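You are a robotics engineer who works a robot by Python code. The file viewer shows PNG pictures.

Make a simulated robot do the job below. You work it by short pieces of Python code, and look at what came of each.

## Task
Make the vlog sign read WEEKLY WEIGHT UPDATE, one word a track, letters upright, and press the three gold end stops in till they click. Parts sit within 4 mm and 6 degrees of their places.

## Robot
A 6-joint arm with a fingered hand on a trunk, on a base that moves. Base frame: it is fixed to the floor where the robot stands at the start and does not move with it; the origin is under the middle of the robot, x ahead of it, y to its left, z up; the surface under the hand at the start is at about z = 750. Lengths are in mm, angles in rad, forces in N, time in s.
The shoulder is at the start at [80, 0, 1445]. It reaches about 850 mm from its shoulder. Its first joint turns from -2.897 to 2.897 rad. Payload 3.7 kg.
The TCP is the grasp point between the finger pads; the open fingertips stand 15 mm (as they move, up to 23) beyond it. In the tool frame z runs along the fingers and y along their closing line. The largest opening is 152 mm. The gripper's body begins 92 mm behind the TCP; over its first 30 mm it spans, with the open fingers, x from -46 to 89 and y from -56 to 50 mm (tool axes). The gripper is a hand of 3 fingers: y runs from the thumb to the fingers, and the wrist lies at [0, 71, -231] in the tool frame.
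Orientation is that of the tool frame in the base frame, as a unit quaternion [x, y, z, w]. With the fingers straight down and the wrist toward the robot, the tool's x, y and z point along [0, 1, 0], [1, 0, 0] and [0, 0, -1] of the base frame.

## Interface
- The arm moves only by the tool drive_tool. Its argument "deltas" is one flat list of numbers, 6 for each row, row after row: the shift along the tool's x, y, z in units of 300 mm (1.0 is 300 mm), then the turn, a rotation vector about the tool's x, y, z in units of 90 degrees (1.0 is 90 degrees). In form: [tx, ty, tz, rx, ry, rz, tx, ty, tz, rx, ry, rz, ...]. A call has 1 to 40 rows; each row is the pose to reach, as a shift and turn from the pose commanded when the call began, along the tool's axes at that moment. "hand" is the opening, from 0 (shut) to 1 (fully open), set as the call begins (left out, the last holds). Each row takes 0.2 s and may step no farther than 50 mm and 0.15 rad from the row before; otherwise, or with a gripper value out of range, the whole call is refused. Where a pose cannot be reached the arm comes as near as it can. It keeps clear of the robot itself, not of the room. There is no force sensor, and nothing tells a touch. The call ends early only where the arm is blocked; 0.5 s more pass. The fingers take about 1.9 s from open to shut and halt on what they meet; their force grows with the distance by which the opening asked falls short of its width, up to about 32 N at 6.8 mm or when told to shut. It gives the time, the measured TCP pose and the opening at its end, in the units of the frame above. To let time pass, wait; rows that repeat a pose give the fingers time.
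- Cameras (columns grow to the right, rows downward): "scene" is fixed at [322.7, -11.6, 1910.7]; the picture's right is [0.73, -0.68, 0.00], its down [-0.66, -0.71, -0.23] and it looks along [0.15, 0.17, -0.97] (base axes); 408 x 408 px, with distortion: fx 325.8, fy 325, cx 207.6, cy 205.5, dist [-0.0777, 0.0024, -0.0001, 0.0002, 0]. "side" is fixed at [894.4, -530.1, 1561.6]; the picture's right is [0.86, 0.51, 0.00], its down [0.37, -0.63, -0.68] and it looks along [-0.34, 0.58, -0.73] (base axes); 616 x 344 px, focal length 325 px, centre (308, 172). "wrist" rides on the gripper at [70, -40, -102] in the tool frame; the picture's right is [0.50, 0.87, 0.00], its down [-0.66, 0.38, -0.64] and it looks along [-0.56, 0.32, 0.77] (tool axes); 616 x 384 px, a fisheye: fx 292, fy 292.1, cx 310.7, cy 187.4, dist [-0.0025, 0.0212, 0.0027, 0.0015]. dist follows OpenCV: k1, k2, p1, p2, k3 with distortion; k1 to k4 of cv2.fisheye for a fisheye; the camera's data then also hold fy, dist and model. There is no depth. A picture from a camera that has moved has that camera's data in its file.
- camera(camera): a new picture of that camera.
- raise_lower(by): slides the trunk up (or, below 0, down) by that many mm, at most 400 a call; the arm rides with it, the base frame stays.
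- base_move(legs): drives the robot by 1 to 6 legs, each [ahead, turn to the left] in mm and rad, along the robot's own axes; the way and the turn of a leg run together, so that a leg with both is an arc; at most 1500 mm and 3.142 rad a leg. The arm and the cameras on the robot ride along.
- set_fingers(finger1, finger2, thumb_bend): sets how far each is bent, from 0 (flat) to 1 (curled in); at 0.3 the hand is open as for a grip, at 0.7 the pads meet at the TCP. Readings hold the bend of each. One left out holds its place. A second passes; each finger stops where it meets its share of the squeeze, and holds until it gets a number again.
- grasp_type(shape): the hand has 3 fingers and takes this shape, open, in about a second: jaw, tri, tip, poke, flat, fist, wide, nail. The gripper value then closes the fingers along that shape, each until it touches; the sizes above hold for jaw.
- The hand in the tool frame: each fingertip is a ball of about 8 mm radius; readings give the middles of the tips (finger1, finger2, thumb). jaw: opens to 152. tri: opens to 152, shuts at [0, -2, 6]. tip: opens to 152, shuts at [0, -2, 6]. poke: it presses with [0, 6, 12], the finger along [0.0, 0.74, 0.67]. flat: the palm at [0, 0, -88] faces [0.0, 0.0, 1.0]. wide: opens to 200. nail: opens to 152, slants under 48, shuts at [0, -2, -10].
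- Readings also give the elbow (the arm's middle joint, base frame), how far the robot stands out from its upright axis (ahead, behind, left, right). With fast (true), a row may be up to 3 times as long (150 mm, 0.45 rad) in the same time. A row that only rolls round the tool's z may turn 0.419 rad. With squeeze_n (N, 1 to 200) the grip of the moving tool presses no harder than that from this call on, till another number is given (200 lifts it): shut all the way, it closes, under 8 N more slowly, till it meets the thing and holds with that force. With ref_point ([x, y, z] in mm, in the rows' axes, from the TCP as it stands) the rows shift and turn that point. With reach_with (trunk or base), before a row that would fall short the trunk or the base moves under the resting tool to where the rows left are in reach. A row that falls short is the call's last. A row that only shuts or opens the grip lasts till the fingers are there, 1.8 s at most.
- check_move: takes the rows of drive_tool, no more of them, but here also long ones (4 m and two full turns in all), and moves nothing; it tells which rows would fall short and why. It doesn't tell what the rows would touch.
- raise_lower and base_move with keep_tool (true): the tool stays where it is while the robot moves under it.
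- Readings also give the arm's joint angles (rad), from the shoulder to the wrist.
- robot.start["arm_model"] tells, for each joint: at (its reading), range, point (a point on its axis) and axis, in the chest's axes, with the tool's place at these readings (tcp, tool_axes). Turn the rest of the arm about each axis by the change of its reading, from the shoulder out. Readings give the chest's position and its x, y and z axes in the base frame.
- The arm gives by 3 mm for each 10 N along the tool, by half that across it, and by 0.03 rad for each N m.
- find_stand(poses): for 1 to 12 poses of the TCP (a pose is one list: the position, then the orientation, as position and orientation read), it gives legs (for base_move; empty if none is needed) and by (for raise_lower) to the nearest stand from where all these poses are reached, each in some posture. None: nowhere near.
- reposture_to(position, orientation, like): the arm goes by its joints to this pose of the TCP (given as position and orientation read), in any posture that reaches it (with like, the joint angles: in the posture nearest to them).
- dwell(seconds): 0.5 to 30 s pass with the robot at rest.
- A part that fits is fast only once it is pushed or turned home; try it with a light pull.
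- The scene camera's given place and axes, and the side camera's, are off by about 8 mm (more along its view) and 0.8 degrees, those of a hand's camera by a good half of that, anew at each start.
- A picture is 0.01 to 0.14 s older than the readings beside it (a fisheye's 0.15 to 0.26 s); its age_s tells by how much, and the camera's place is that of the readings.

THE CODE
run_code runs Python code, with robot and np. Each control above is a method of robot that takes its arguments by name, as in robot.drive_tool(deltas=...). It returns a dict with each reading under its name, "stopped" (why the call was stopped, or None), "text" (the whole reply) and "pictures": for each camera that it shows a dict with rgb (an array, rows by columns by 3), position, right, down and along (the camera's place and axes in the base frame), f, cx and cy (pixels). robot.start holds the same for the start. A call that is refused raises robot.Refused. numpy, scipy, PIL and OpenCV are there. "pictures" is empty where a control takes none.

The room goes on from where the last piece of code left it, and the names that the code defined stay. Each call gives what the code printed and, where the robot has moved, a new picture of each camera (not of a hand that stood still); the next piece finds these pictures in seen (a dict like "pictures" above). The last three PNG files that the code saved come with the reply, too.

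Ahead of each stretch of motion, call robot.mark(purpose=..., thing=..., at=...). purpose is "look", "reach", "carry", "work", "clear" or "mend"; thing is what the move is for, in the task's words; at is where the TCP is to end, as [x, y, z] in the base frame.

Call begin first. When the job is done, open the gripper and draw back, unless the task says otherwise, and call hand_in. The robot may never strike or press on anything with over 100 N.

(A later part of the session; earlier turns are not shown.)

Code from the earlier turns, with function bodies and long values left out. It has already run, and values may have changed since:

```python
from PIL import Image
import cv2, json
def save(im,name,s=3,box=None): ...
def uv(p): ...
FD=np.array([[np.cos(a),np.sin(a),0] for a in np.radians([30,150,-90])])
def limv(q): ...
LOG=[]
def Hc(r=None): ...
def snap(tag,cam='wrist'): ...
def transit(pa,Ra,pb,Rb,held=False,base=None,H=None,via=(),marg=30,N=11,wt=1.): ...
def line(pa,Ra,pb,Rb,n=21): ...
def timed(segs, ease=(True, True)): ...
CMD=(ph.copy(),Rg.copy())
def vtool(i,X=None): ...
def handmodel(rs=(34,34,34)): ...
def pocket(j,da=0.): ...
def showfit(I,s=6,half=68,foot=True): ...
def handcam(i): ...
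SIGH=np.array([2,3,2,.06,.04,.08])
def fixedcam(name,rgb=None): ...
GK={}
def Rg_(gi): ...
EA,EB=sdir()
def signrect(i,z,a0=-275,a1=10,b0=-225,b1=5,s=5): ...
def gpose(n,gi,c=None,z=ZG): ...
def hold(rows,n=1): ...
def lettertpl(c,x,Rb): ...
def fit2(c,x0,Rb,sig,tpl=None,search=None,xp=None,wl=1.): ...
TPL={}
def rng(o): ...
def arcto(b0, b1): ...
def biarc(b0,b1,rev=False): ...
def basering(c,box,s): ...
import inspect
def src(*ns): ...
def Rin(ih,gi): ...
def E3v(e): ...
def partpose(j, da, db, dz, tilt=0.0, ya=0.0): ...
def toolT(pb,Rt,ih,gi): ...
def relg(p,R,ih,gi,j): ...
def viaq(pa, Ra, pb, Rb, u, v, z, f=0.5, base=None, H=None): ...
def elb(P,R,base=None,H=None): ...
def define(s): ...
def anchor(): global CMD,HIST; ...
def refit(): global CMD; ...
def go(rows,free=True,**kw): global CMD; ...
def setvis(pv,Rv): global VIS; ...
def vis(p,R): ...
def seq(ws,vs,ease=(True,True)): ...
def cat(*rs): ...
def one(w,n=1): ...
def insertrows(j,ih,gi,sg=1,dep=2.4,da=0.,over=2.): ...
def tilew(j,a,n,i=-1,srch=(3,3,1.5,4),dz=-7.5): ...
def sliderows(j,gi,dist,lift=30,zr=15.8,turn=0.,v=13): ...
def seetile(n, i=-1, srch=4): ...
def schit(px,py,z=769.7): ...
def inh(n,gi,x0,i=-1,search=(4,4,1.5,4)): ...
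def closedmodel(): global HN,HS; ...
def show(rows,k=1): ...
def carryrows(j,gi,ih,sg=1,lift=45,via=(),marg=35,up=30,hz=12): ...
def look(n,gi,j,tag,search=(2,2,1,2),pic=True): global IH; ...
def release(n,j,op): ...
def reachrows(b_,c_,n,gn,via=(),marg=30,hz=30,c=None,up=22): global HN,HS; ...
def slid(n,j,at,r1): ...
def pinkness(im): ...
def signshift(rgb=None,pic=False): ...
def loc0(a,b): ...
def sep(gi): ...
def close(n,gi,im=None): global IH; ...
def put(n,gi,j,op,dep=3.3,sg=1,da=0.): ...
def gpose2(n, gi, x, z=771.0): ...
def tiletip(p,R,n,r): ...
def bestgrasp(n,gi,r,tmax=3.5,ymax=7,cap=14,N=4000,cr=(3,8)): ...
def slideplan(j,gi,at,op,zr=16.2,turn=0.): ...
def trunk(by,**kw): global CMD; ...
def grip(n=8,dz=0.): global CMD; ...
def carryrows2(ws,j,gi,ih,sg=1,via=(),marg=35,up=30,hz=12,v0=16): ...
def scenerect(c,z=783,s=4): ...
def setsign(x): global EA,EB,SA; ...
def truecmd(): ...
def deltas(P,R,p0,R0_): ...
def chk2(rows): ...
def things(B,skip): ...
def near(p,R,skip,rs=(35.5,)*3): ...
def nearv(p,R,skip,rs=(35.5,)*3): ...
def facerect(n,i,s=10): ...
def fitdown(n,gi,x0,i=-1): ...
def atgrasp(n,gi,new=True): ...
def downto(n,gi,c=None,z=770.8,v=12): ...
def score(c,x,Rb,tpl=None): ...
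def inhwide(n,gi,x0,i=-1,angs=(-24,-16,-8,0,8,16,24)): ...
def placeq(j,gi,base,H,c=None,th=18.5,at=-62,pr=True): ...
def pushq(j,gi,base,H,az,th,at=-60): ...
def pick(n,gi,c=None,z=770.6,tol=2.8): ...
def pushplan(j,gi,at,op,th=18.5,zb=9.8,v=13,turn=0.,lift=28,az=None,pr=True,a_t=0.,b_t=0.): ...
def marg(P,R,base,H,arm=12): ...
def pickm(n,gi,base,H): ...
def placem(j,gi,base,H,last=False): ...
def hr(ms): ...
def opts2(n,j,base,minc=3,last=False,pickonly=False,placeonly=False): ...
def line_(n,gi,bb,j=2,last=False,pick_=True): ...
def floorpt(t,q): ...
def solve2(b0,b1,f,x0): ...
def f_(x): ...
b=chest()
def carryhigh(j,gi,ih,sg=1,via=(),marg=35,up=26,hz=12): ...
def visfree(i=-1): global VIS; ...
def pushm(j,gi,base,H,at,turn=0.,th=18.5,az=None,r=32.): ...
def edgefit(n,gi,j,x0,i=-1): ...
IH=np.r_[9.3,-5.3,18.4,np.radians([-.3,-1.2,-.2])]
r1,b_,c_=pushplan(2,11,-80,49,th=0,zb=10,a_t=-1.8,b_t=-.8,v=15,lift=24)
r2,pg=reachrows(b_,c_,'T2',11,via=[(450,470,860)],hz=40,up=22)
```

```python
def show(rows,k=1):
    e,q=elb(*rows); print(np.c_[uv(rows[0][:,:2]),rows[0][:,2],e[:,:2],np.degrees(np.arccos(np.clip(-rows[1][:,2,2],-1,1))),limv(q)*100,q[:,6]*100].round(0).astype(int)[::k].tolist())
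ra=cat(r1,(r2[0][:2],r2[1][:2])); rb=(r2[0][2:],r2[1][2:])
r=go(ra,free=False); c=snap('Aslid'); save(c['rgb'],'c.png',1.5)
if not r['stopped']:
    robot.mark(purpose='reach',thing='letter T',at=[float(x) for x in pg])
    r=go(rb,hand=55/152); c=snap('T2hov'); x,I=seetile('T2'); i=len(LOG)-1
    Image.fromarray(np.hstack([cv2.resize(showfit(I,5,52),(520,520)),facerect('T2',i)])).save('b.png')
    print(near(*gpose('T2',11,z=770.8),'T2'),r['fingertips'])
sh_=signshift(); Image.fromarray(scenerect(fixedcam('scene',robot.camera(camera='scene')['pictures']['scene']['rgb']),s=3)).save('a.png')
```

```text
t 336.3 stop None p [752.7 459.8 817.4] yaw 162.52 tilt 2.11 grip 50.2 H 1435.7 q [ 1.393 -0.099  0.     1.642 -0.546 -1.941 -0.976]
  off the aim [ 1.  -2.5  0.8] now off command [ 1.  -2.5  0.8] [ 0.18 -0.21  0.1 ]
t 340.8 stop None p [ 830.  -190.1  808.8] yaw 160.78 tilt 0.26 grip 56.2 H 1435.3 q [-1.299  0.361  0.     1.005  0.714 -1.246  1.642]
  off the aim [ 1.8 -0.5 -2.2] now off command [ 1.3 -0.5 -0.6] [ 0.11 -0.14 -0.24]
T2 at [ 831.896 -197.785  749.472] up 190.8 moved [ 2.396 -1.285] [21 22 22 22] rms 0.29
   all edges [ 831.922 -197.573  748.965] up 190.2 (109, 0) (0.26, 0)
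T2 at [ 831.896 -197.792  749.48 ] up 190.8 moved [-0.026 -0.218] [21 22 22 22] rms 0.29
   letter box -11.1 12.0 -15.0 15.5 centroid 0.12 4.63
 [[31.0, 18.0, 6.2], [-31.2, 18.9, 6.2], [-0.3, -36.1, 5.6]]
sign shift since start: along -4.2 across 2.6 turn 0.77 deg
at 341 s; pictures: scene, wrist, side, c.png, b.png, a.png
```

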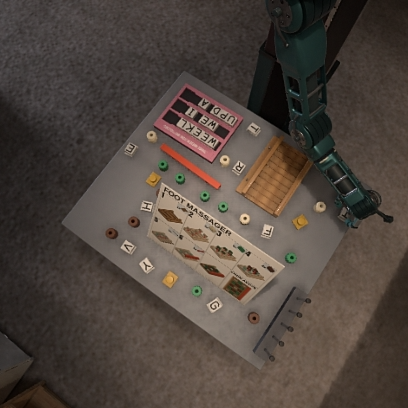

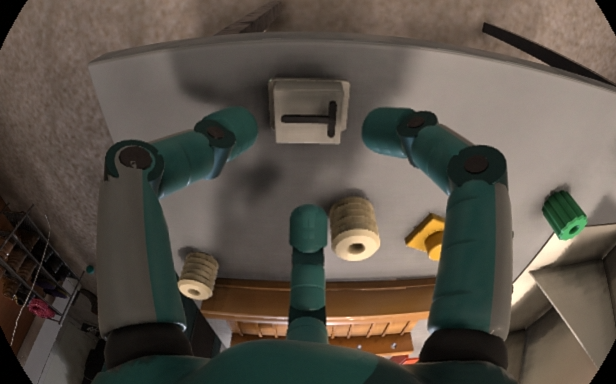

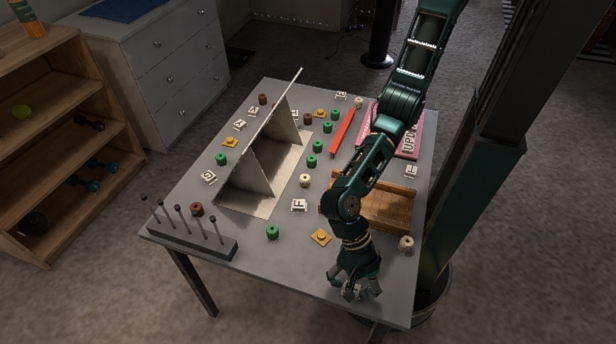

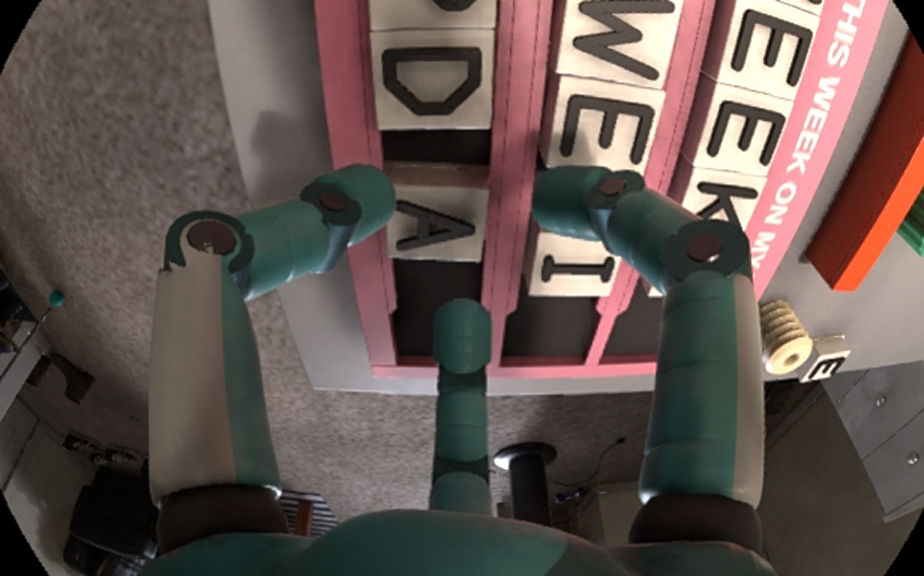

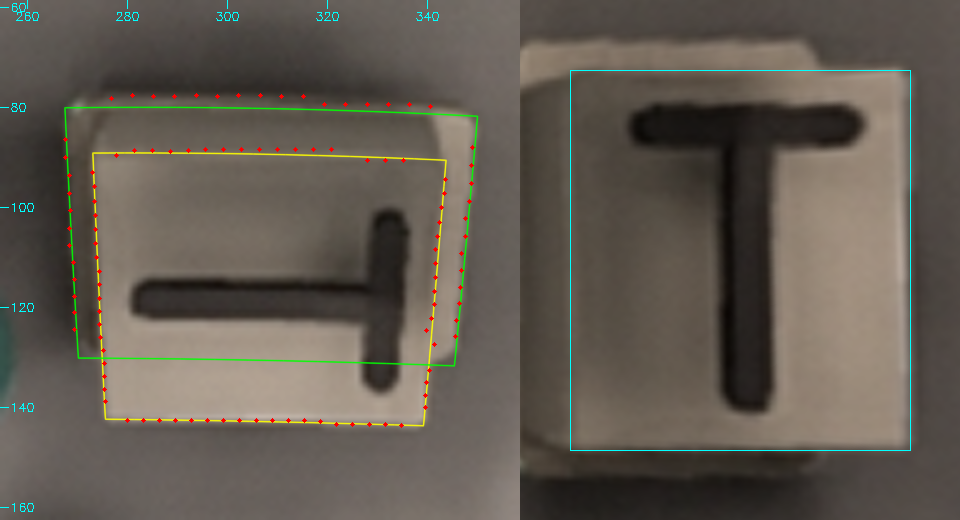

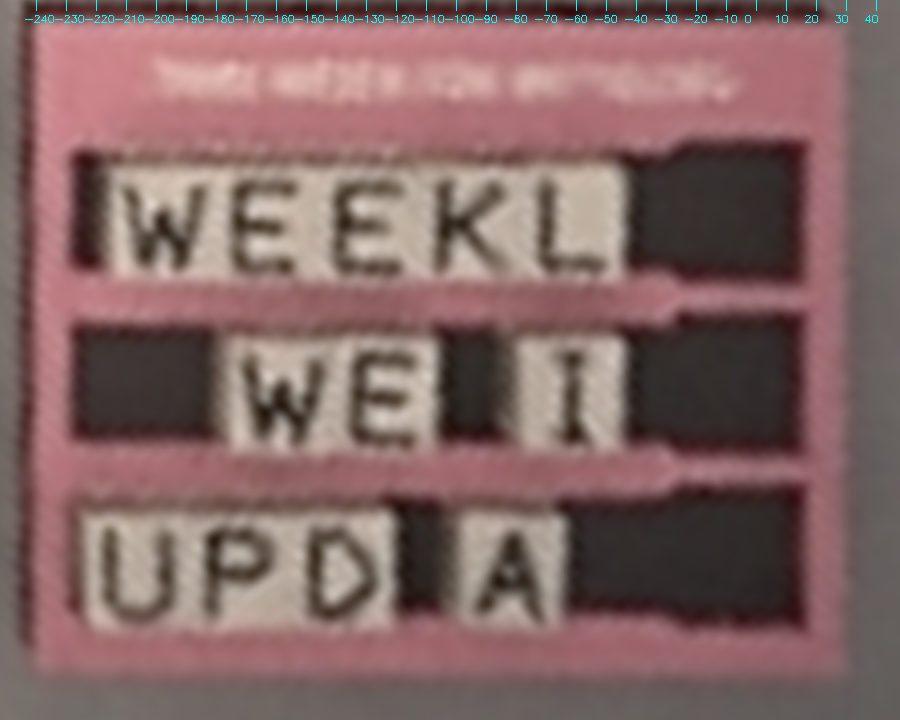

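```python
s_=inspect.getsource(fitdown).replace("np.array([2,2,1,.008,.008,.03])","np.array([2,2,3,.008,.008,.03])").replace("x0+[d[0],d[1],0,0,0,0]","x0+[d[0],d[1],dz,0,0,0]").replace("for d in [(0,0),(1.5,0),(-1.5,0),(0,1.5),(0,-1.5),(1.5,1.5),(-1.5,1.5),(1.5,-1.5),(-1.5,-1.5)]:","for d,dz in [(d,dz) for dz in(0,2,4.5) for d in [(0,0),(1.5,0),(-1.5,0),(0,1.5),(0,-1.5)]]:"); define(s_)
s_=inspect.getsource(pick).replace("-2.5<e[2]<4","-2.5<e[2]<6.5"); define(s_)
if pick('T2',11):
    rows=cat(one(CMD),carryrows(2,11,IH,lift=48,via=[(450,470,860)],up=24)); show(rows,3); chk2(rows)
```

```text
t 342.2 stop None p [ 829.6 -189.   771.5] yaw 160.46 tilt 0.34 grip 56.2 H 1439.0 q [-1.306  0.44   0.     0.696  0.78  -1.061  1.48 ]
  off the aim [-0.7  1.5  0.6] now off command [-0.5  1.3  0.3] [-0.06  0.17  0.01]
in hand frame [ 8.308 -3.382 20.403] [ 0.6 -0.4 -0.4] expected [ 7.412 -4.719 20.272] (83, 0) (0.21, 0) 88
t 343.3 stop None p [ 829.5 -189.1  771.6] yaw 160.46 tilt 0.34 grip 42.1 H 1439.1 q [-1.306  0.44   0.     0.696  0.78  -1.061  1.48 ]
  off the aim [-0.6  1.2  0.4] now off command [-0.6  1.2  0.4] [-0.06  0.17  0.01]
tips [[27.1, 15.9, 5.3], [-21.0, 12.4, 6.0], [-0.5, -30.4, 6.0]] [0.58, 0.62, 0.58]
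  waiting [[27.1, 15.9, 5.3], [-14.4, 8.7, 5.7], [-0.5, -30.4, 6.0]] sep 53.9
  waiting [[27.1, 15.9, 5.3], [-6.8, 4.3, 6.8], [-0.5, -30.4, 6.0]] sep 53.9
  waiting [[25.0, 14.9, 5.8], [-3.1, 2.4, 5.1], [-0.1, -29.2, 5.9]] sep 50.7
held: [18.044 -9.957 20.899] [ 0.2 -1.2 -0.8] (71, 88) (0.27, 0.2)
transit: clearance [16. 35. 40. 37. 36. 35. 34. 40. 36. 39. 22.] min 16 max tilt 23 z [819. 852. 854. 854. 845. 828.] q6 1.67>-1.10 lim 0.05
[[627, 44, 771, 128, 175, 0, 63, 146], [626, 45, 820, 120, 143, 0, 75, 167], [572, 142, 848, 113, 64, 3, 42, 167], [515, 263, 853, 80, 0, 6, 21, 143], [470, 388, 854, 35, -14, 13, 7, 100], [457, 520, 854, 13, 18, 22, 5, 39], [520, 636, 848, 41, 47, 22, 6, -34], [607, 737, 847, 84, -17, 15, 5, -91], [683, 811, 829, 82, -124, 8, 15, -110], [684, 812, 804, 82, -132, 8, 24, -105]]
28 rows: every row is in reach
at 345 s; pictures: scene, wrist, side, b.png
```

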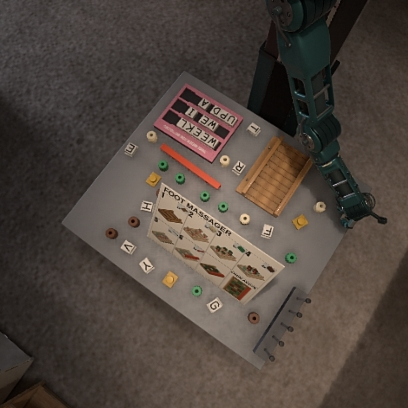

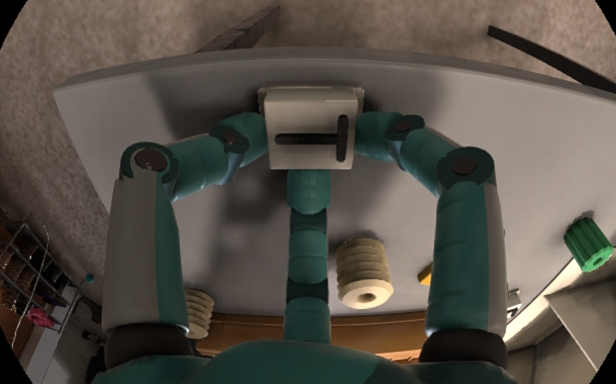

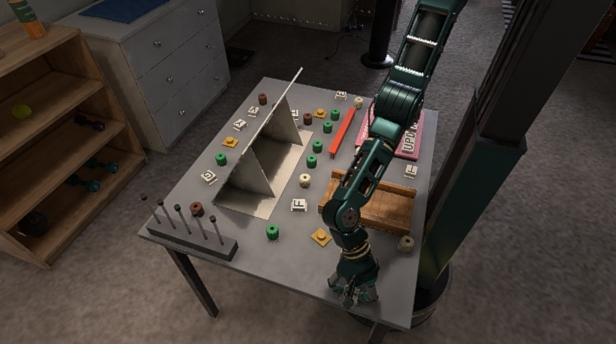

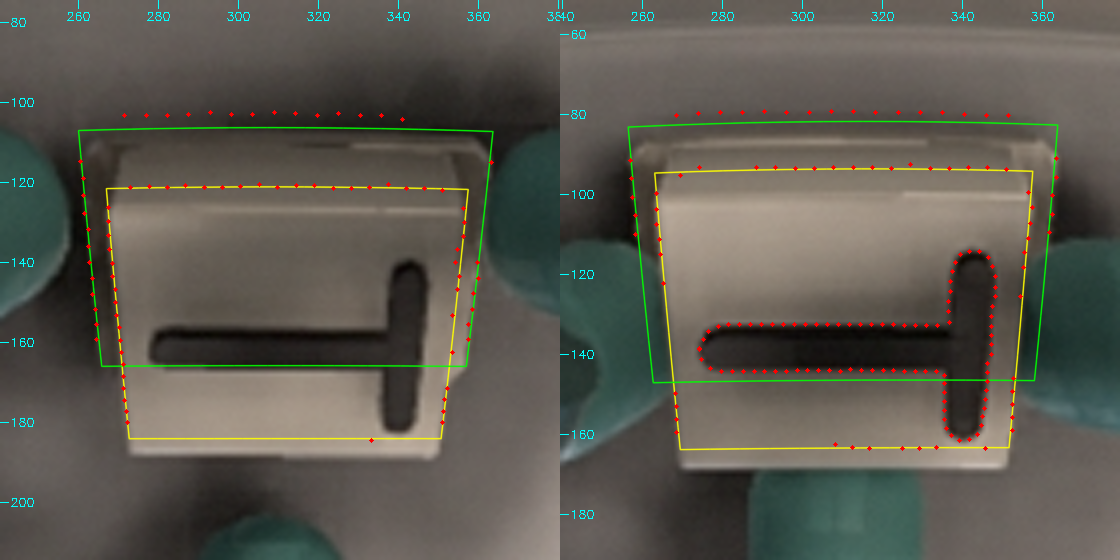

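```python
tag={c['tag']:i for i,c in enumerate(LOG)}; i=tag['T2down']
x,I=fit2(handcam(i),np.r_[np.array([8.3,-3.4,20.8])+FD[1]*2.9,0,0,0],Rg_(11),np.array([2,2,2,.008,.008,.03])); print(x,I['cnt'],I['rms']); TPL['T2']=lettertpl(handcam(i),x,Rg_(11)); im=showfit(I,4,70)
IH,I=inh('T2',11,np.r_[IH[:3]+FD[1]*2.9,0,0,0],search=(2,2,1.5,2)); Image.fromarray(np.hstack([im,showfit(I,4,70)])).save('b.png')
rows=cat(one(CMD),carryrows(2,11,IH,lift=48,via=[(450,470,860)],up=24)); chk2(rows)
```

```text
[ 6.359 -2.159 19.852  0.001 -0.016 -0.003] (99, 0) (0.21, 0)
held: [15.568 -8.437 20.761] [-0.5 -2.4 -0.5] (63, 87) (0.32, 0.18)
transit: clearance [16. 35. 40. 37. 35. 35. 34. 39. 35. 39. 21.] min 16 max tilt 23 z [819. 852. 854. 854. 844. 828.] q6 1.67>-1.11 lim 0.05
28 rows: every row is in reach
at 345 s; pictures: scene, wrist, side, b.png
```

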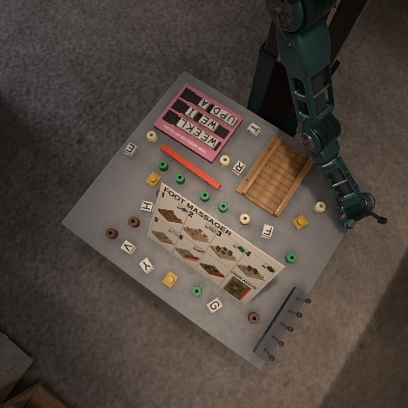

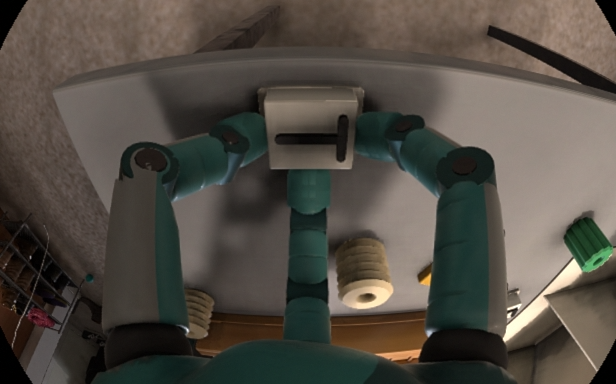

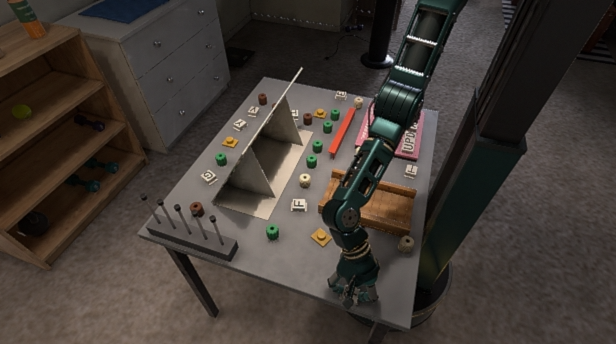

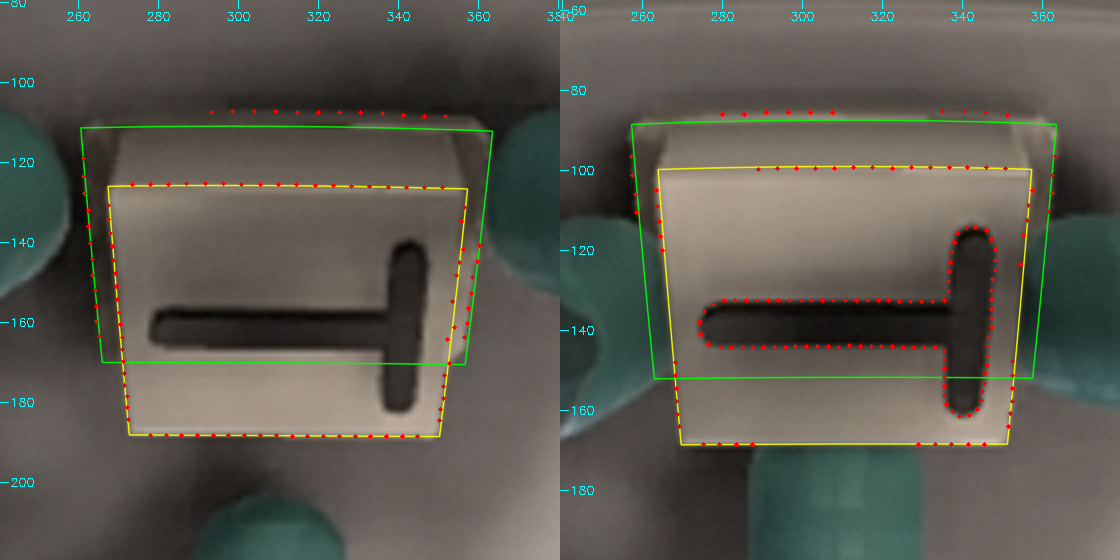

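```python
robot.mark(purpose='carry',thing='letter T',at=[float(x) for x in pocket(2)+[0,0,15]])
r=go(rows); print(r['fingertips']); look('T2',11,2,'hov',search=(3,3,1.5,4));
```

```text
t 351.2 stop None p [743.4 572.2 804.9] yaw 161.01 tilt 8.20 grip 30.6 H 1439.1 q [ 1.553  0.305  0.     1.084 -0.468 -1.785 -1.07 ]
  off the aim [ 1.1 -0.5  1.1] now off command [ 0.8 -0.3  0.9] [-0.16  0.04 -0.06]
[[24.1, 13.8, 5.1], [-1.4, 0.6, 5.1], [-0.3, -28.1, 4.9]]
view 108 211 pts rms 0.18 corr [-0.076  0.839 -0.482  0.001  0.001 -0.   ] sd [0.095 0.189 0.164]
held: [ 18.092 -10.273  19.463] [-0.1 -3.2 -0.5] (69, 81) (0.21, 0.21)
part vs pocket: along -2.21 across 0.39 above rim 14.65 | rot about along 6.3 across -0.5 yaw -0.1 | TCP above rim 33.0
at 351 s; pictures: scene, wrist, side, b.png
```

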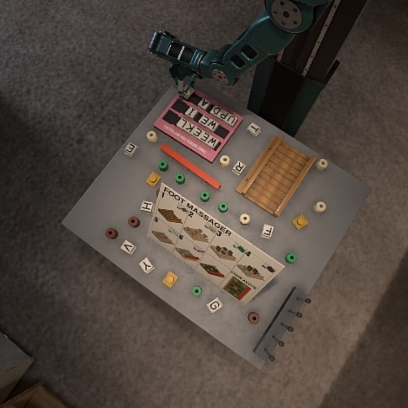

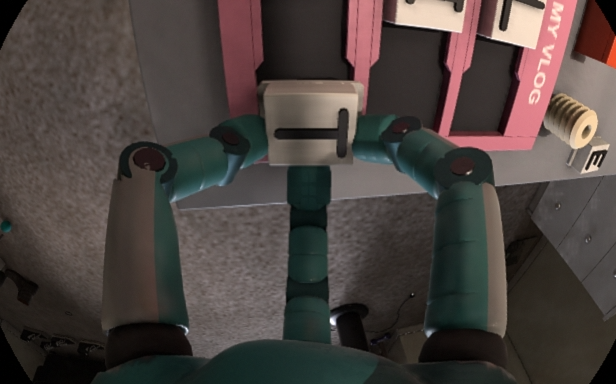

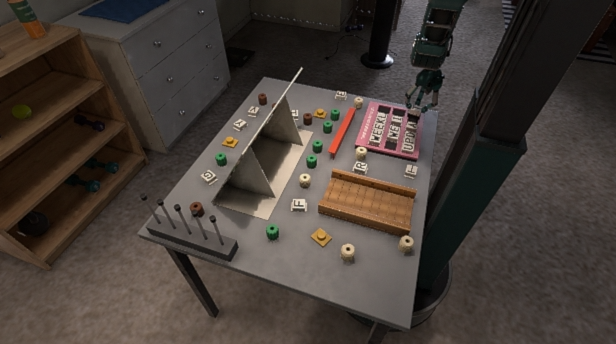

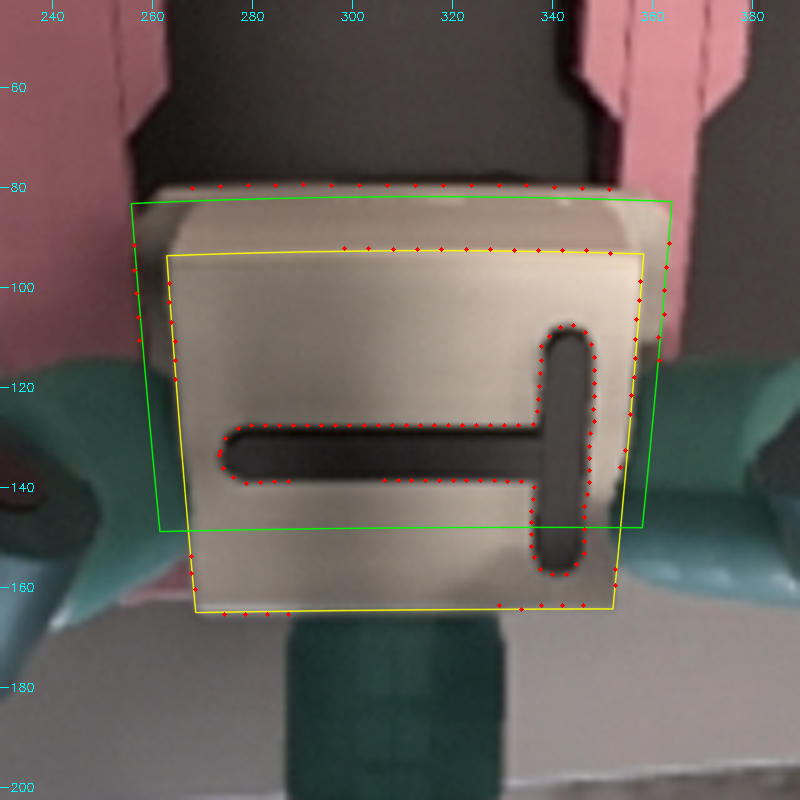

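```python
rows=insertrows(2,IH,11,1,4.)
if chk2(rows): xt=put('T2',11,2,49,dep=4.)
print('flat',pushm(2,11,b,Hc(),-70,th=0),'turn30',pushm(2,11,b,Hc(),-70,30)); opts2('E1',2,b,last=True)
```

```text
10 rows: every row is in reach
t 353.7 stop None p [742.7 575.8 786.4] yaw 161.21 tilt 3.41 grip 31.6 H 1439.0 q [ 1.485  0.368  0.     0.885 -0.534 -1.723 -0.929]
  off the aim [1.2 1.1 1. ] now off command [1.2 1.1 1. ] [-0.29 -0.18 -0.14]
[[25.0, 14.2, 4.6], [-1.4, 0.6, 5.1], [-0.3, -28.1, 4.9]]
view 109 205 pts rms 0.23 corr [-0.141  0.965 -0.301  0.002 -0.002  0.001] sd [0.071 0.138 0.151]
held: [18.376 -9.948 19.789] [ 0.2 -2.2 -0.9] (65, 87) (0.21, 0.32)
part vs pocket: along 0.26 across -0.91 above rim -4.21 | rot about along 0.0 across 1.2 yaw 0.4 | TCP above rim 14.5
t 355.4 stop None p [742.3 575.4 786.6] yaw 161.21 tilt 3.41 grip 59.7 H 1439.1 q [ 1.485  0.368  0.     0.885 -0.534 -1.724 -0.929]
  off the aim [0.8 0.7 1.2] now off command [0.8 0.7 1.2] [-0.29 -0.18 -0.14]
[[28.9, 17.4, 6.6], [-28.8, 17.4, 5.8], [-0.2, -42.1, 6.5]]
view 110 224 pts rms 0.25 corr [-0.509  0.982 -0.568  0.002 -0.     0.002] sd [0.061 0.128 0.136]
T2 in track: along 1.7 across -0.3 z -7.3 rot [-0.5 -1.   1.3] (103, 73) (0.24, 0.24)
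flat [0.24, 0.17, 0.11] turn30 [0.37, 0.25, 0.19]
E1 -> 2
    g0 k3 c27 pick 1320-1320 -0.9 place 1380-1460 -1.4 +1 back
    g2 k1 c34 pick 1220-1400 -1.8 place 1240-1474 -2.4 +1 back
    g6 k1 c34 pick 1220-1420 2.0 place 1400-1440 1.3 +1 back
    g7 k0 c19 pick 1220-1360 1.5 place 1440-1474 0.7 -1 flat
at 355 s; pictures: scene, wrist, side, b.png
```

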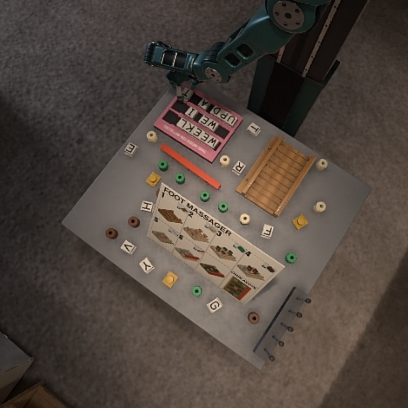

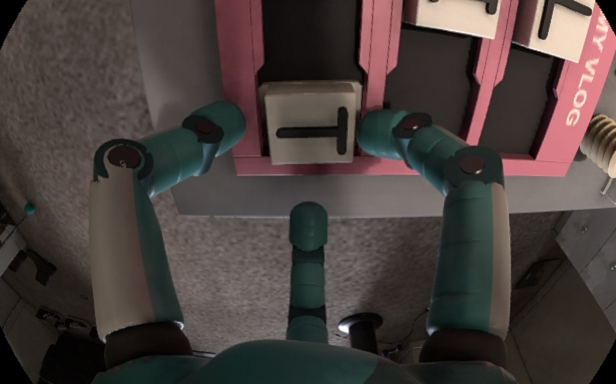

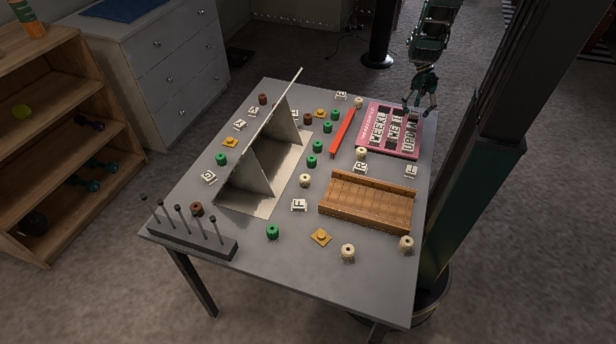

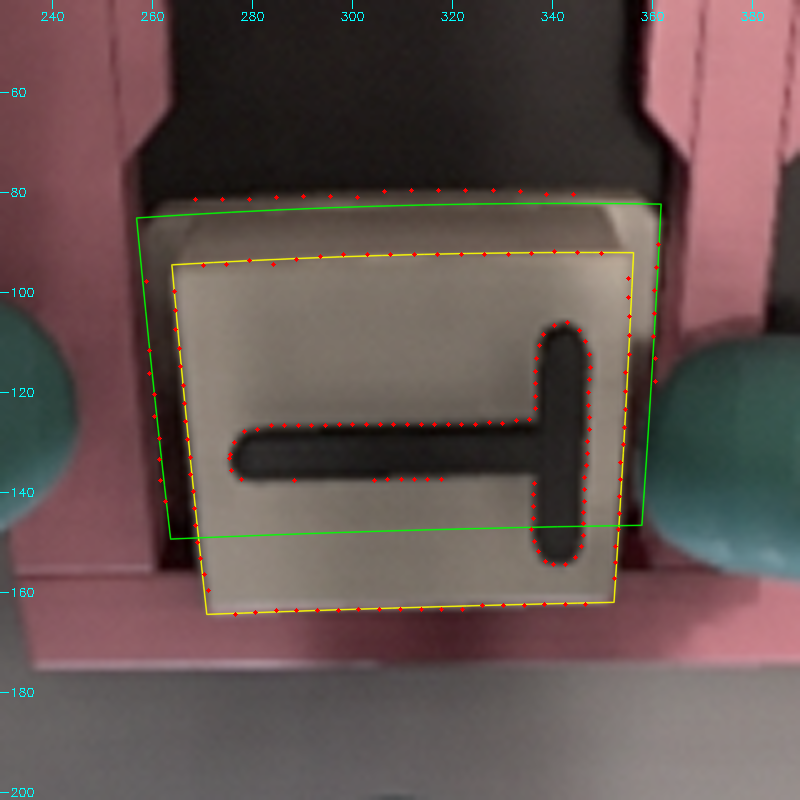

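```python
r1,b_,c_=pushplan(2,11,-70,49,th=0,zb=10,a_t=1.7,b_t=-.2,v=14,lift=24)
HS,HN=handmodel((34,34,34)); pg,Rg=gpose('E1',2,z=771); print(near(pg,Rg,'E1',(33.3,)*3),[(H,round(float(pickm('E1',2,b,H)[0]),2),round(float(placem(2,2,b,H,True)[0]),2)) for H in(1360,1380,1400)])
dH=Hc()-1380; A_=(pg+[0,0,40+dH],Rg)
P,RR=transit(*c_,*A_,marg=35); r2=timed([(*line(*b_,*c_),20),(P,RR,45)]); show(r2,2)
ra=cat(r1,(r2[0][:2],r2[1][:2])); rb=(r2[0][2:],r2[1][2:])
if chk2(cat(ra,rb)):
    r=go(ra,free=False); c=snap('T2slid'); save(c['rgb'],'c.png',1.5)
    if not r['stopped']:
        robot.mark(purpose='reach',thing='letter E',at=[float(x) for x in pg])
        r=go(rb,hand=52.3/152); r=trunk(-dH); c=snap('E1hov'); x,I=seetile('E1'); i=len(LOG)-1
        Image.fromarray(np.hstack([cv2.resize(showfit(I,5,52),(520,520)),facerect('E1',i)])).save('b.png')
        print(near(*gpose('E1',2,z=770.8),'E1'),r['fingertips'])
sh_=signshift()
```

```text
now [[6, 27, 10], [54, -1, 7], [5, -29, 9]]
    [[2, 27, 13], [51, -1, 11], [2, -29, 12]]
    [[-7, 28, 12], [42, -1, 11], [-7, -29, 12]]
    [[-20, 28, 10], [29, 0, 10], [-20, -28, 10]]
    [[-26, 28, 10], [23, 0, 10], [-26, -28, 10]]
    [[-94, 28, 10], [-45, 0, 10], [-94, -28, 10]]
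 [(1360, 0.57, 0.33), (1380, 0.43, 0.34), (1400, 0.24, 0.36)]
transit: clearance [14. 34. 44. 49. 52. 54. 51. 55. 59. 67. 74.] min 14 max tilt 0 z [811. 840. 849. 855. 862. 870.] q6 -0.99>-1.79 lim 0.06
[[684, 714, 801, 84, -27, 0, 13, -96], [657, 729, 829, 88, -32, 0, 7, -107], [605, 751, 843, 102, -50, 0, 9, -119], [553, 771, 849, 121, -68, 0, 17, -131], [501, 790, 854, 145, -86, 0, 29, -144], [448, 808, 860, 171, -102, 0, 43, -157], [395, 825, 867, 199, -118, 0, 59, -172], [370, 833, 870, 213, -126, 0, 68, -179]]
26 rows: every row is in reach
t 360.4 stop None p [752.3 482.1 816.4] yaw 164.15 tilt 0.26 grip 51.4 H 1439.0 q [ 1.401 -0.024  0.     1.546 -0.574 -1.929 -1.012]
  off the aim [-0.6 -0.7  0.9] now off command [-0.6 -0.7  0.9] [-0.17  0.08  0.23]
t 363.4 stop None p [428.1 536.4 869.2] yaw 256.33 tilt 0.34 grip 53.1 H 1439.1 q [ 0.756  0.464  0.     1.056 -0.686 -1.332 -1.78 ]
  off the aim [-1.4  0.2 -0.9] now off command [-1.2  0.1 -0.8] [ 0.34 -0.02 -0.09]
t 364.7 stop None p [428.8 536.9 810.1] yaw 256.22 tilt 0.26 grip 53.1 H 1378.3 q [ 0.757  0.463  0.     1.061 -0.684 -1.333 -1.782]
  off the aim [-0.5  0.6 -0.8]
E1 at [435.482 538.122 751.944] up 196.6 moved [0.224 0.189] [15 22 22 22] rms 0.25
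   all edges [435.276 538.043 751.566] up 196.5 (96, 0) (0.18, 0)
E1 at [435.483 538.123 751.945] up 196.6 moved [0.207 0.08 ] [15 22 22 22] rms 0.25
   letter box -11.4 11.1 -14.9 16.7 centroid -2.55 1.17
 [[29.0, 16.4, 6.1], [-29.3, 17.4, 5.2], [0.3, -33.8, 6.6]]
sign shift since start: along -4.5 across 3.0 turn 0.89 deg
at 365 s; pictures: scene, wrist, side, c.png, b.png
```

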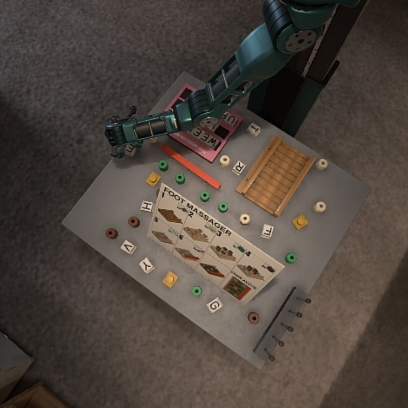

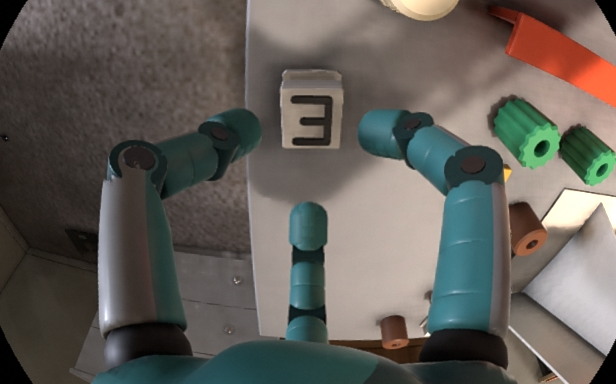

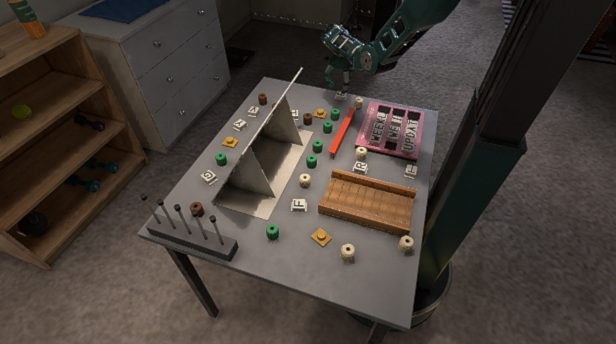

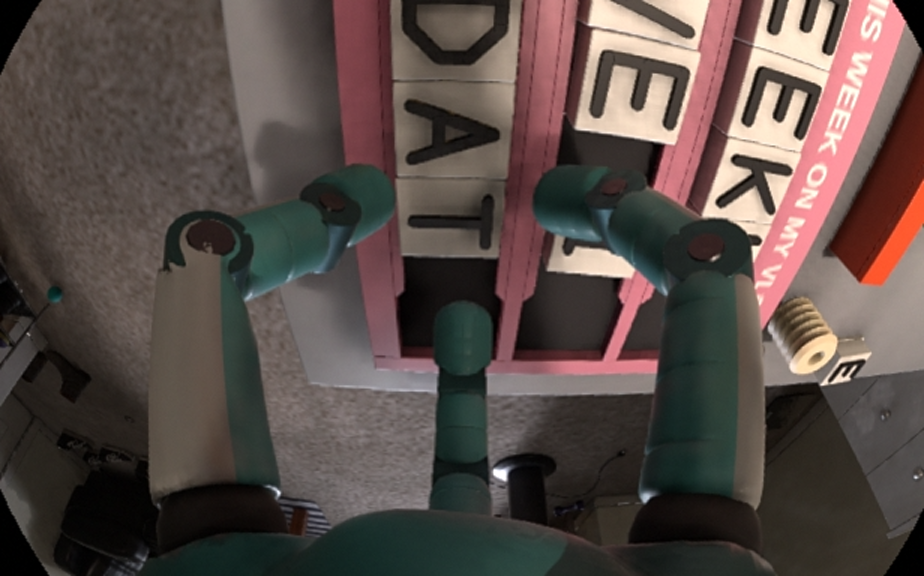

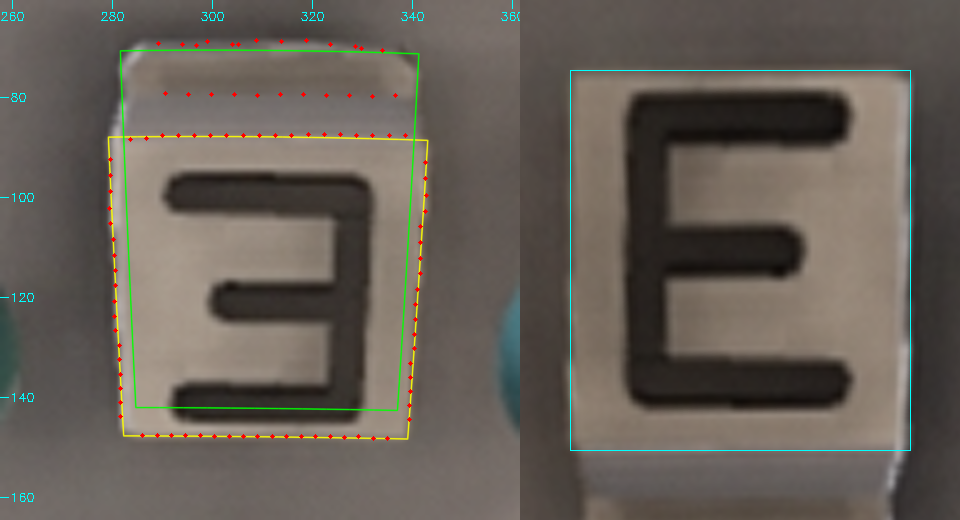

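```python
if pick('E1',2):
    rows=cat(one(CMD),carryrows(2,2,IH,lift=55,up=26)); show(rows,3)
    if chk2(rows):
        im0=np.array(Image.open('b.png')); Image.fromarray(im0).save('a.png')
        robot.mark(purpose='carry',thing='letter E',at=[float(x) for x in pocket(2)+[0,0,15]])
        r=go(rows); print(r['fingertips']); look('E1',2,2,'hov',search=(3,3,1.5,4))
```

```text
t 365.9 stop None p [430.5 535.6 770.3] yaw 256.67 tilt 0.46 grip 53.1 H 1378.4 q [ 0.757  0.51   0.     0.82  -0.721 -1.185 -1.663]
  off the aim [ 0.4 -0.6 -0.6] now off command [ 0.3 -0.5 -0.4] [ 0.18 -0.32 -0.03]
in hand frame [ 4.468 -3.207 21.913] [ 0.  -1.1  0.6] expected [ 4.275 -3.939 18.698] (102, 0) (0.26, 0) 137
t 367.2 stop None p [430.4 535.5 770.4] yaw 256.79 tilt 0.34 grip 37.5 H 1378.4 q [ 0.763  0.506  0.     0.827 -0.71  -1.183 -1.67 ]
  off the aim [ 0.2 -0.6 -0.3] now off command [ 0.2 -0.6 -0.3] [-0.11  0.18  0.08]
tips [[25.2, 15.4, 5.8], [-17.3, 10.6, 6.3], [0.8, -28.5, 5.8]] [0.59, 0.64, 0.59]
  waiting [[25.2, 15.4, 5.8], [-11.0, 5.5, 6.5], [0.8, -28.5, 5.8]] sep 50.2
  waiting [[24.1, 14.2, 5.9], [-4.4, 2.5, 5.5], [-0.1, -28.1, 5.9]] sep 48.7
  waiting [[23.2, 12.9, 5.4], [-1.2, 0.3, 2.7], [0.6, -26.2, 5.6]] sep 45.2
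held: [ 19.321 -11.178  18.325] [-1.1 -3.2  0.4] (71, 127) (0.25, 0.27)
transit: clearance [23. 40. 39. 40. 41. 45. 49. 49. 47. 42. 25.] min 23 max tilt 4 z [826. 848. 851. 852. 851. 830.] q6 -1.84>-2.51 lim 0.49
[[371, 832, 771, 223, -136, 0, 79, -167], [371, 832, 817, 212, -125, 0, 65, -182], [450, 827, 850, 157, -95, 0, 53, -205], [575, 809, 852, 96, -40, 1, 60, -231], [660, 791, 827, 80, -2, 4, 50, -251], [660, 791, 804, 80, 0, 4, 53, -247]]
16 rows: every row is in reach
t 372.7 stop None p [722.3 550.6 803.8] yaw 252.34 tilt 3.81 grip 28.7 H 1378.4 q [ 1.489 -0.098  0.     1.808 -0.347 -1.147 -2.477]
  off the aim [0.1 1.  0.1] now off command [0.1 0.8 0.1] [-0.14  0.02  0.05]
[[23.2, 12.9, 5.4], [-1.4, 0.9, 3.4], [-0.4, -27.7, 6.7]]
view 115 285 pts rms 0.28 corr [ 0.16   0.308 -1.549  0.001  0.001 -0.   ] sd [0.098 0.088 0.243]
held: [ 20.344 -12.241  18.133] [-1.8 -4.   0.1] (66, 121) (0.23, 0.17)
part vs pocket: along 1.18 across 0.32 above rim 10.54 | rot about along 8.2 across 0.3 yaw 0.4 | TCP above rim 30.2
at 373 s; pictures: scene, wrist, side, a.png, b.png
```

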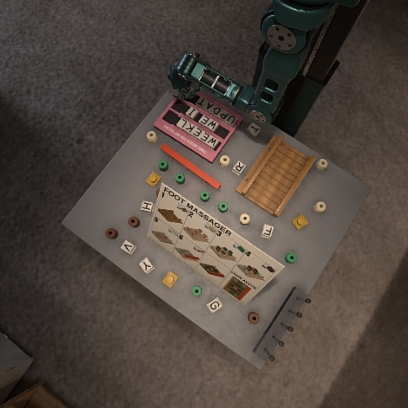

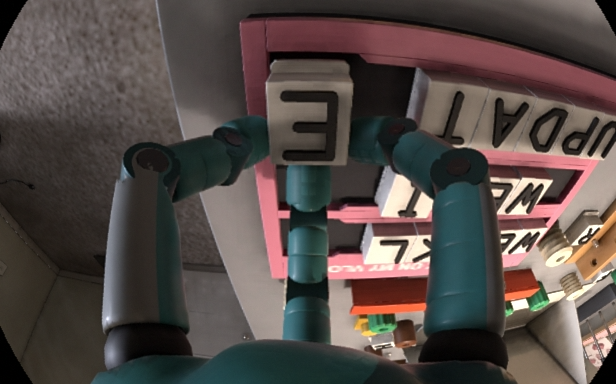

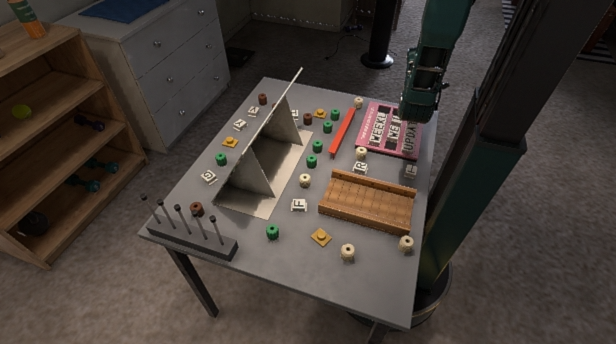

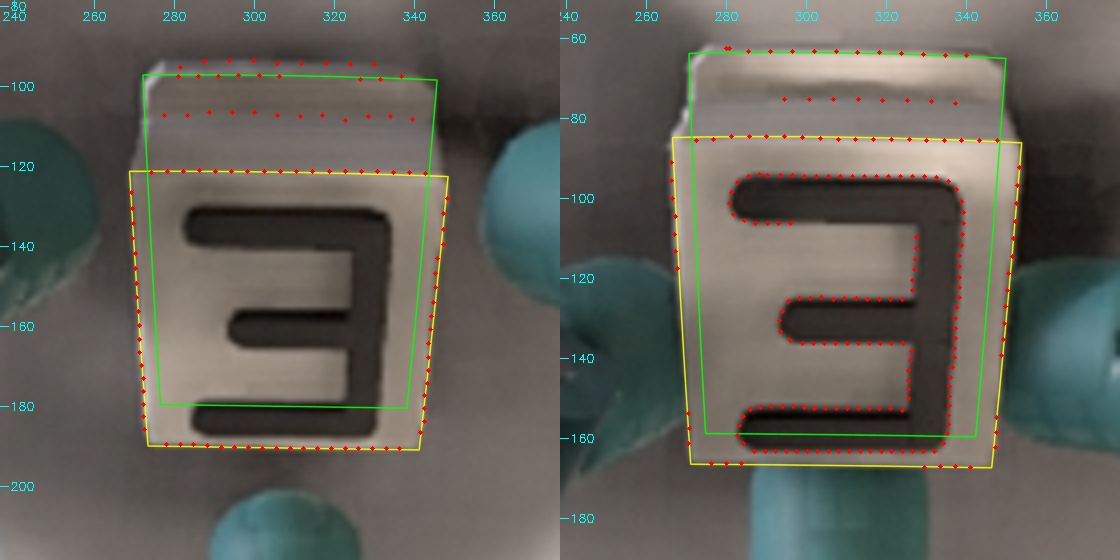

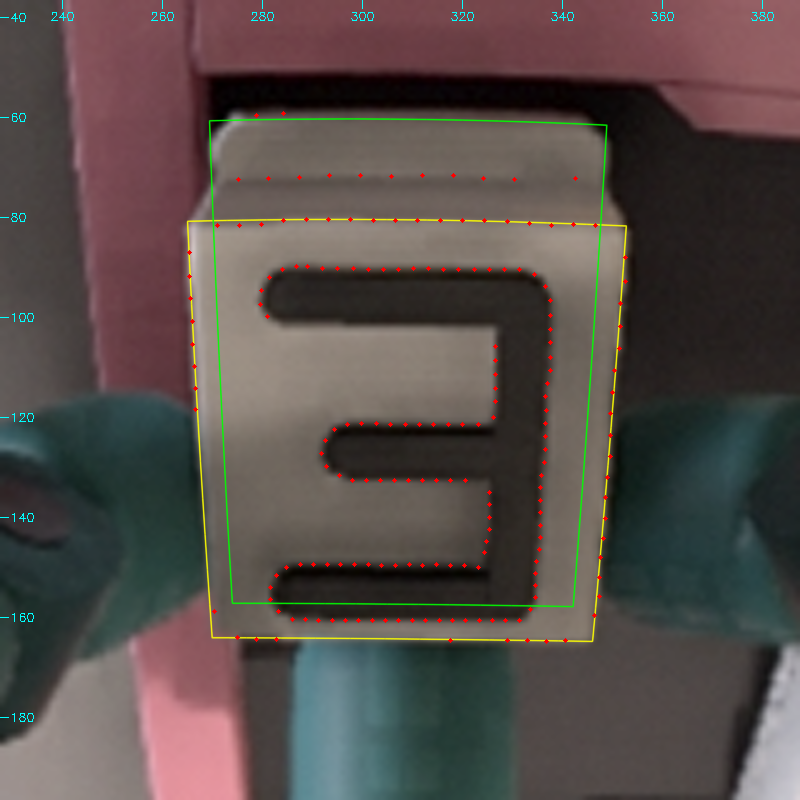

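```python
xt=put('E1',2,2,47,dep=3.4)
x,I=tilew(2,-70,'T2',srch=(3,5,1.5,4))
if xt is not None: r1,b_,c_=pushplan(2,2,-39.5,47,a_t=float((xt[:3]-pocket(2))@EA),v=11,zb=9.5); chk2(r1)
```

```text
t 375.2 stop None p [721.9 548.5 786.7] yaw 251.88 tilt 4.35 grip 28.0 H 1378.4 q [ 1.361 -0.091  0.     1.716 -0.564 -1.134 -2.321]
  off the aim [0.7 0.  0.3] now off command [0.7 0.  0.3] [ 0.17  0.17 -0.01]
[[23.0, 12.7, 5.7], [-1.4, 0.9, 3.4], [-0.4, -27.7, 6.7]]
view 116 324 pts rms 0.26 corr [-0.059  0.738 -1.084  0.003 -0.     0.   ] sd [0.054 0.066 0.163]
held: [ 19.849 -12.036  18.645] [-1.9 -5.   0.2] (70, 121) (0.23, 0.19)
part vs pocket: along 0.01 across -0.68 above rim -2.95 | rot about along 0.9 across -0.7 yaw -0.2 | TCP above rim 13.9
t 376.9 stop None p [722.  548.7 786.9] yaw 251.76 tilt 4.31 grip 47.8 H 1378.4 q [ 1.361 -0.091  0.     1.716 -0.564 -1.134 -2.321]
  off the aim [0.8 0.2 0.5] now off command [0.8 0.2 0.5] [ 0.06  0.19 -0.13]
[[28.3, 15.9, 6.1], [-28.4, 15.6, 6.4], [0.0, -32.2, 6.1]]
view 117 359 pts rms 0.28 corr [-0.017  0.564 -1.277  0.003 -0.     0.001] sd [0.051 0.06  0.148]
E1 in track: along -0.3 across 0.3 z -7.8 rot [0.  0.1 0.1] (105, 124) (0.34, 0.15)
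T2 in track: along -71.7 across -0.2 z -7.7 rot [-0.2 -3.9  0.6] (60, 38) (0.33, 0.19)
now [[-28, 8, 9], [-1, 55, 6], [27, 8, 9]]
    [[-28, 5, 16], [0, 52, 13], [27, 5, 11]]
    [[-27, 2, 21], [0, 49, 20], [27, 3, 11]]
    [[-26, -1, 25], [2, 46, 25], [27, 0, 10]]
    [[-32, -1, 24], [-4, 46, 24], [21, 0, 10]]
    [[-67, -1, 24], [-40, 46, 24], [-15, 0, 10]]
9 rows: every row is in reach
at 377 s; pictures: scene, wrist, side, b.png
```

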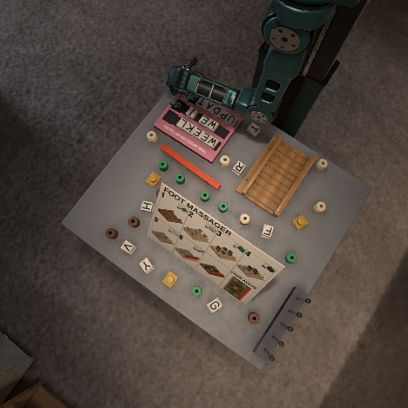

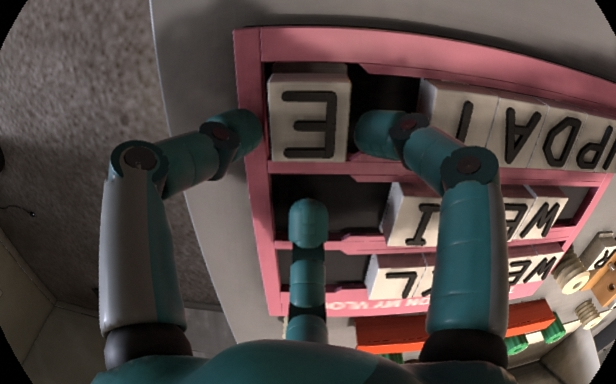

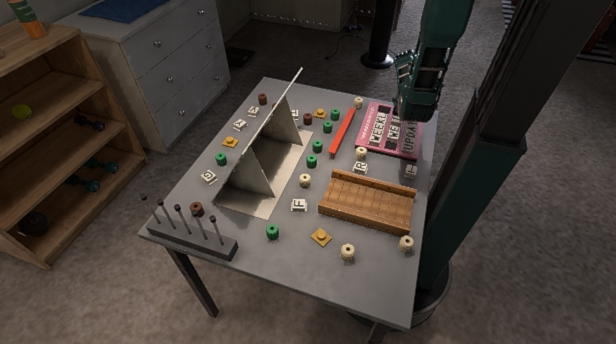

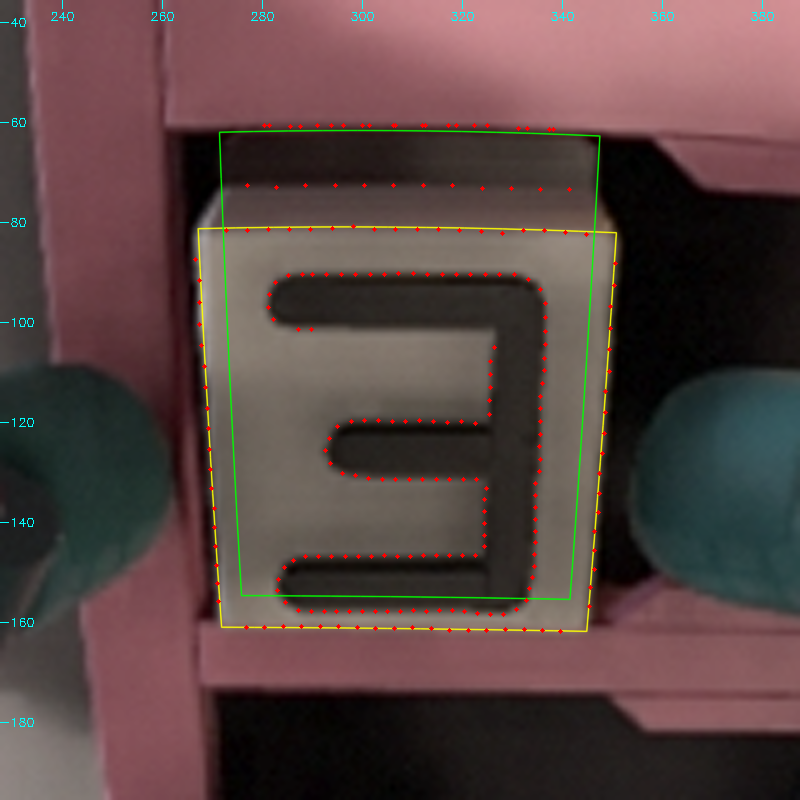

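```python
r1,b_,c_=pushplan(2,2,-40,47,a_t=-.3,v=11,zb=9.5,pr=False); r1=hold(r1)
slid('E1',2,-39,r1); signshift(); Image.fromarray(signrect(len(LOG)-1,783.3,s=4)).save('b.png')
```

```text
t 378.9 stop None p [737.9 512.9 799. ] yaw 251.98 tilt 18.70 grip 47.5 H 1378.4 q [ 1.602 -0.03   0.     1.747 -0.176 -1.389 -2.655]
  off the aim [-0.8  0.8  1.1] now off command [-0.8  0.8  1.1] [-0.06 -0.12  0.29]
[[28.3, 15.9, 6.1], [-28.4, 15.6, 6.4], [0.0, -32.2, 6.1]]
view 118 288 pts rms 0.24 corr [ 0.604 -0.31  -0.237  0.004  0.001  0.001] sd [0.114 0.112 0.179]
E1 in track: along -40.5 across 0.1 z -6.7 rot [0.4 0.3 0.2] (82, 131) (0.29, 0.27)
sign shift since start: along -4.6 across 2.6 turn 0.76 deg
at 379 s; pictures: scene, wrist, side, c.png, b.png
```

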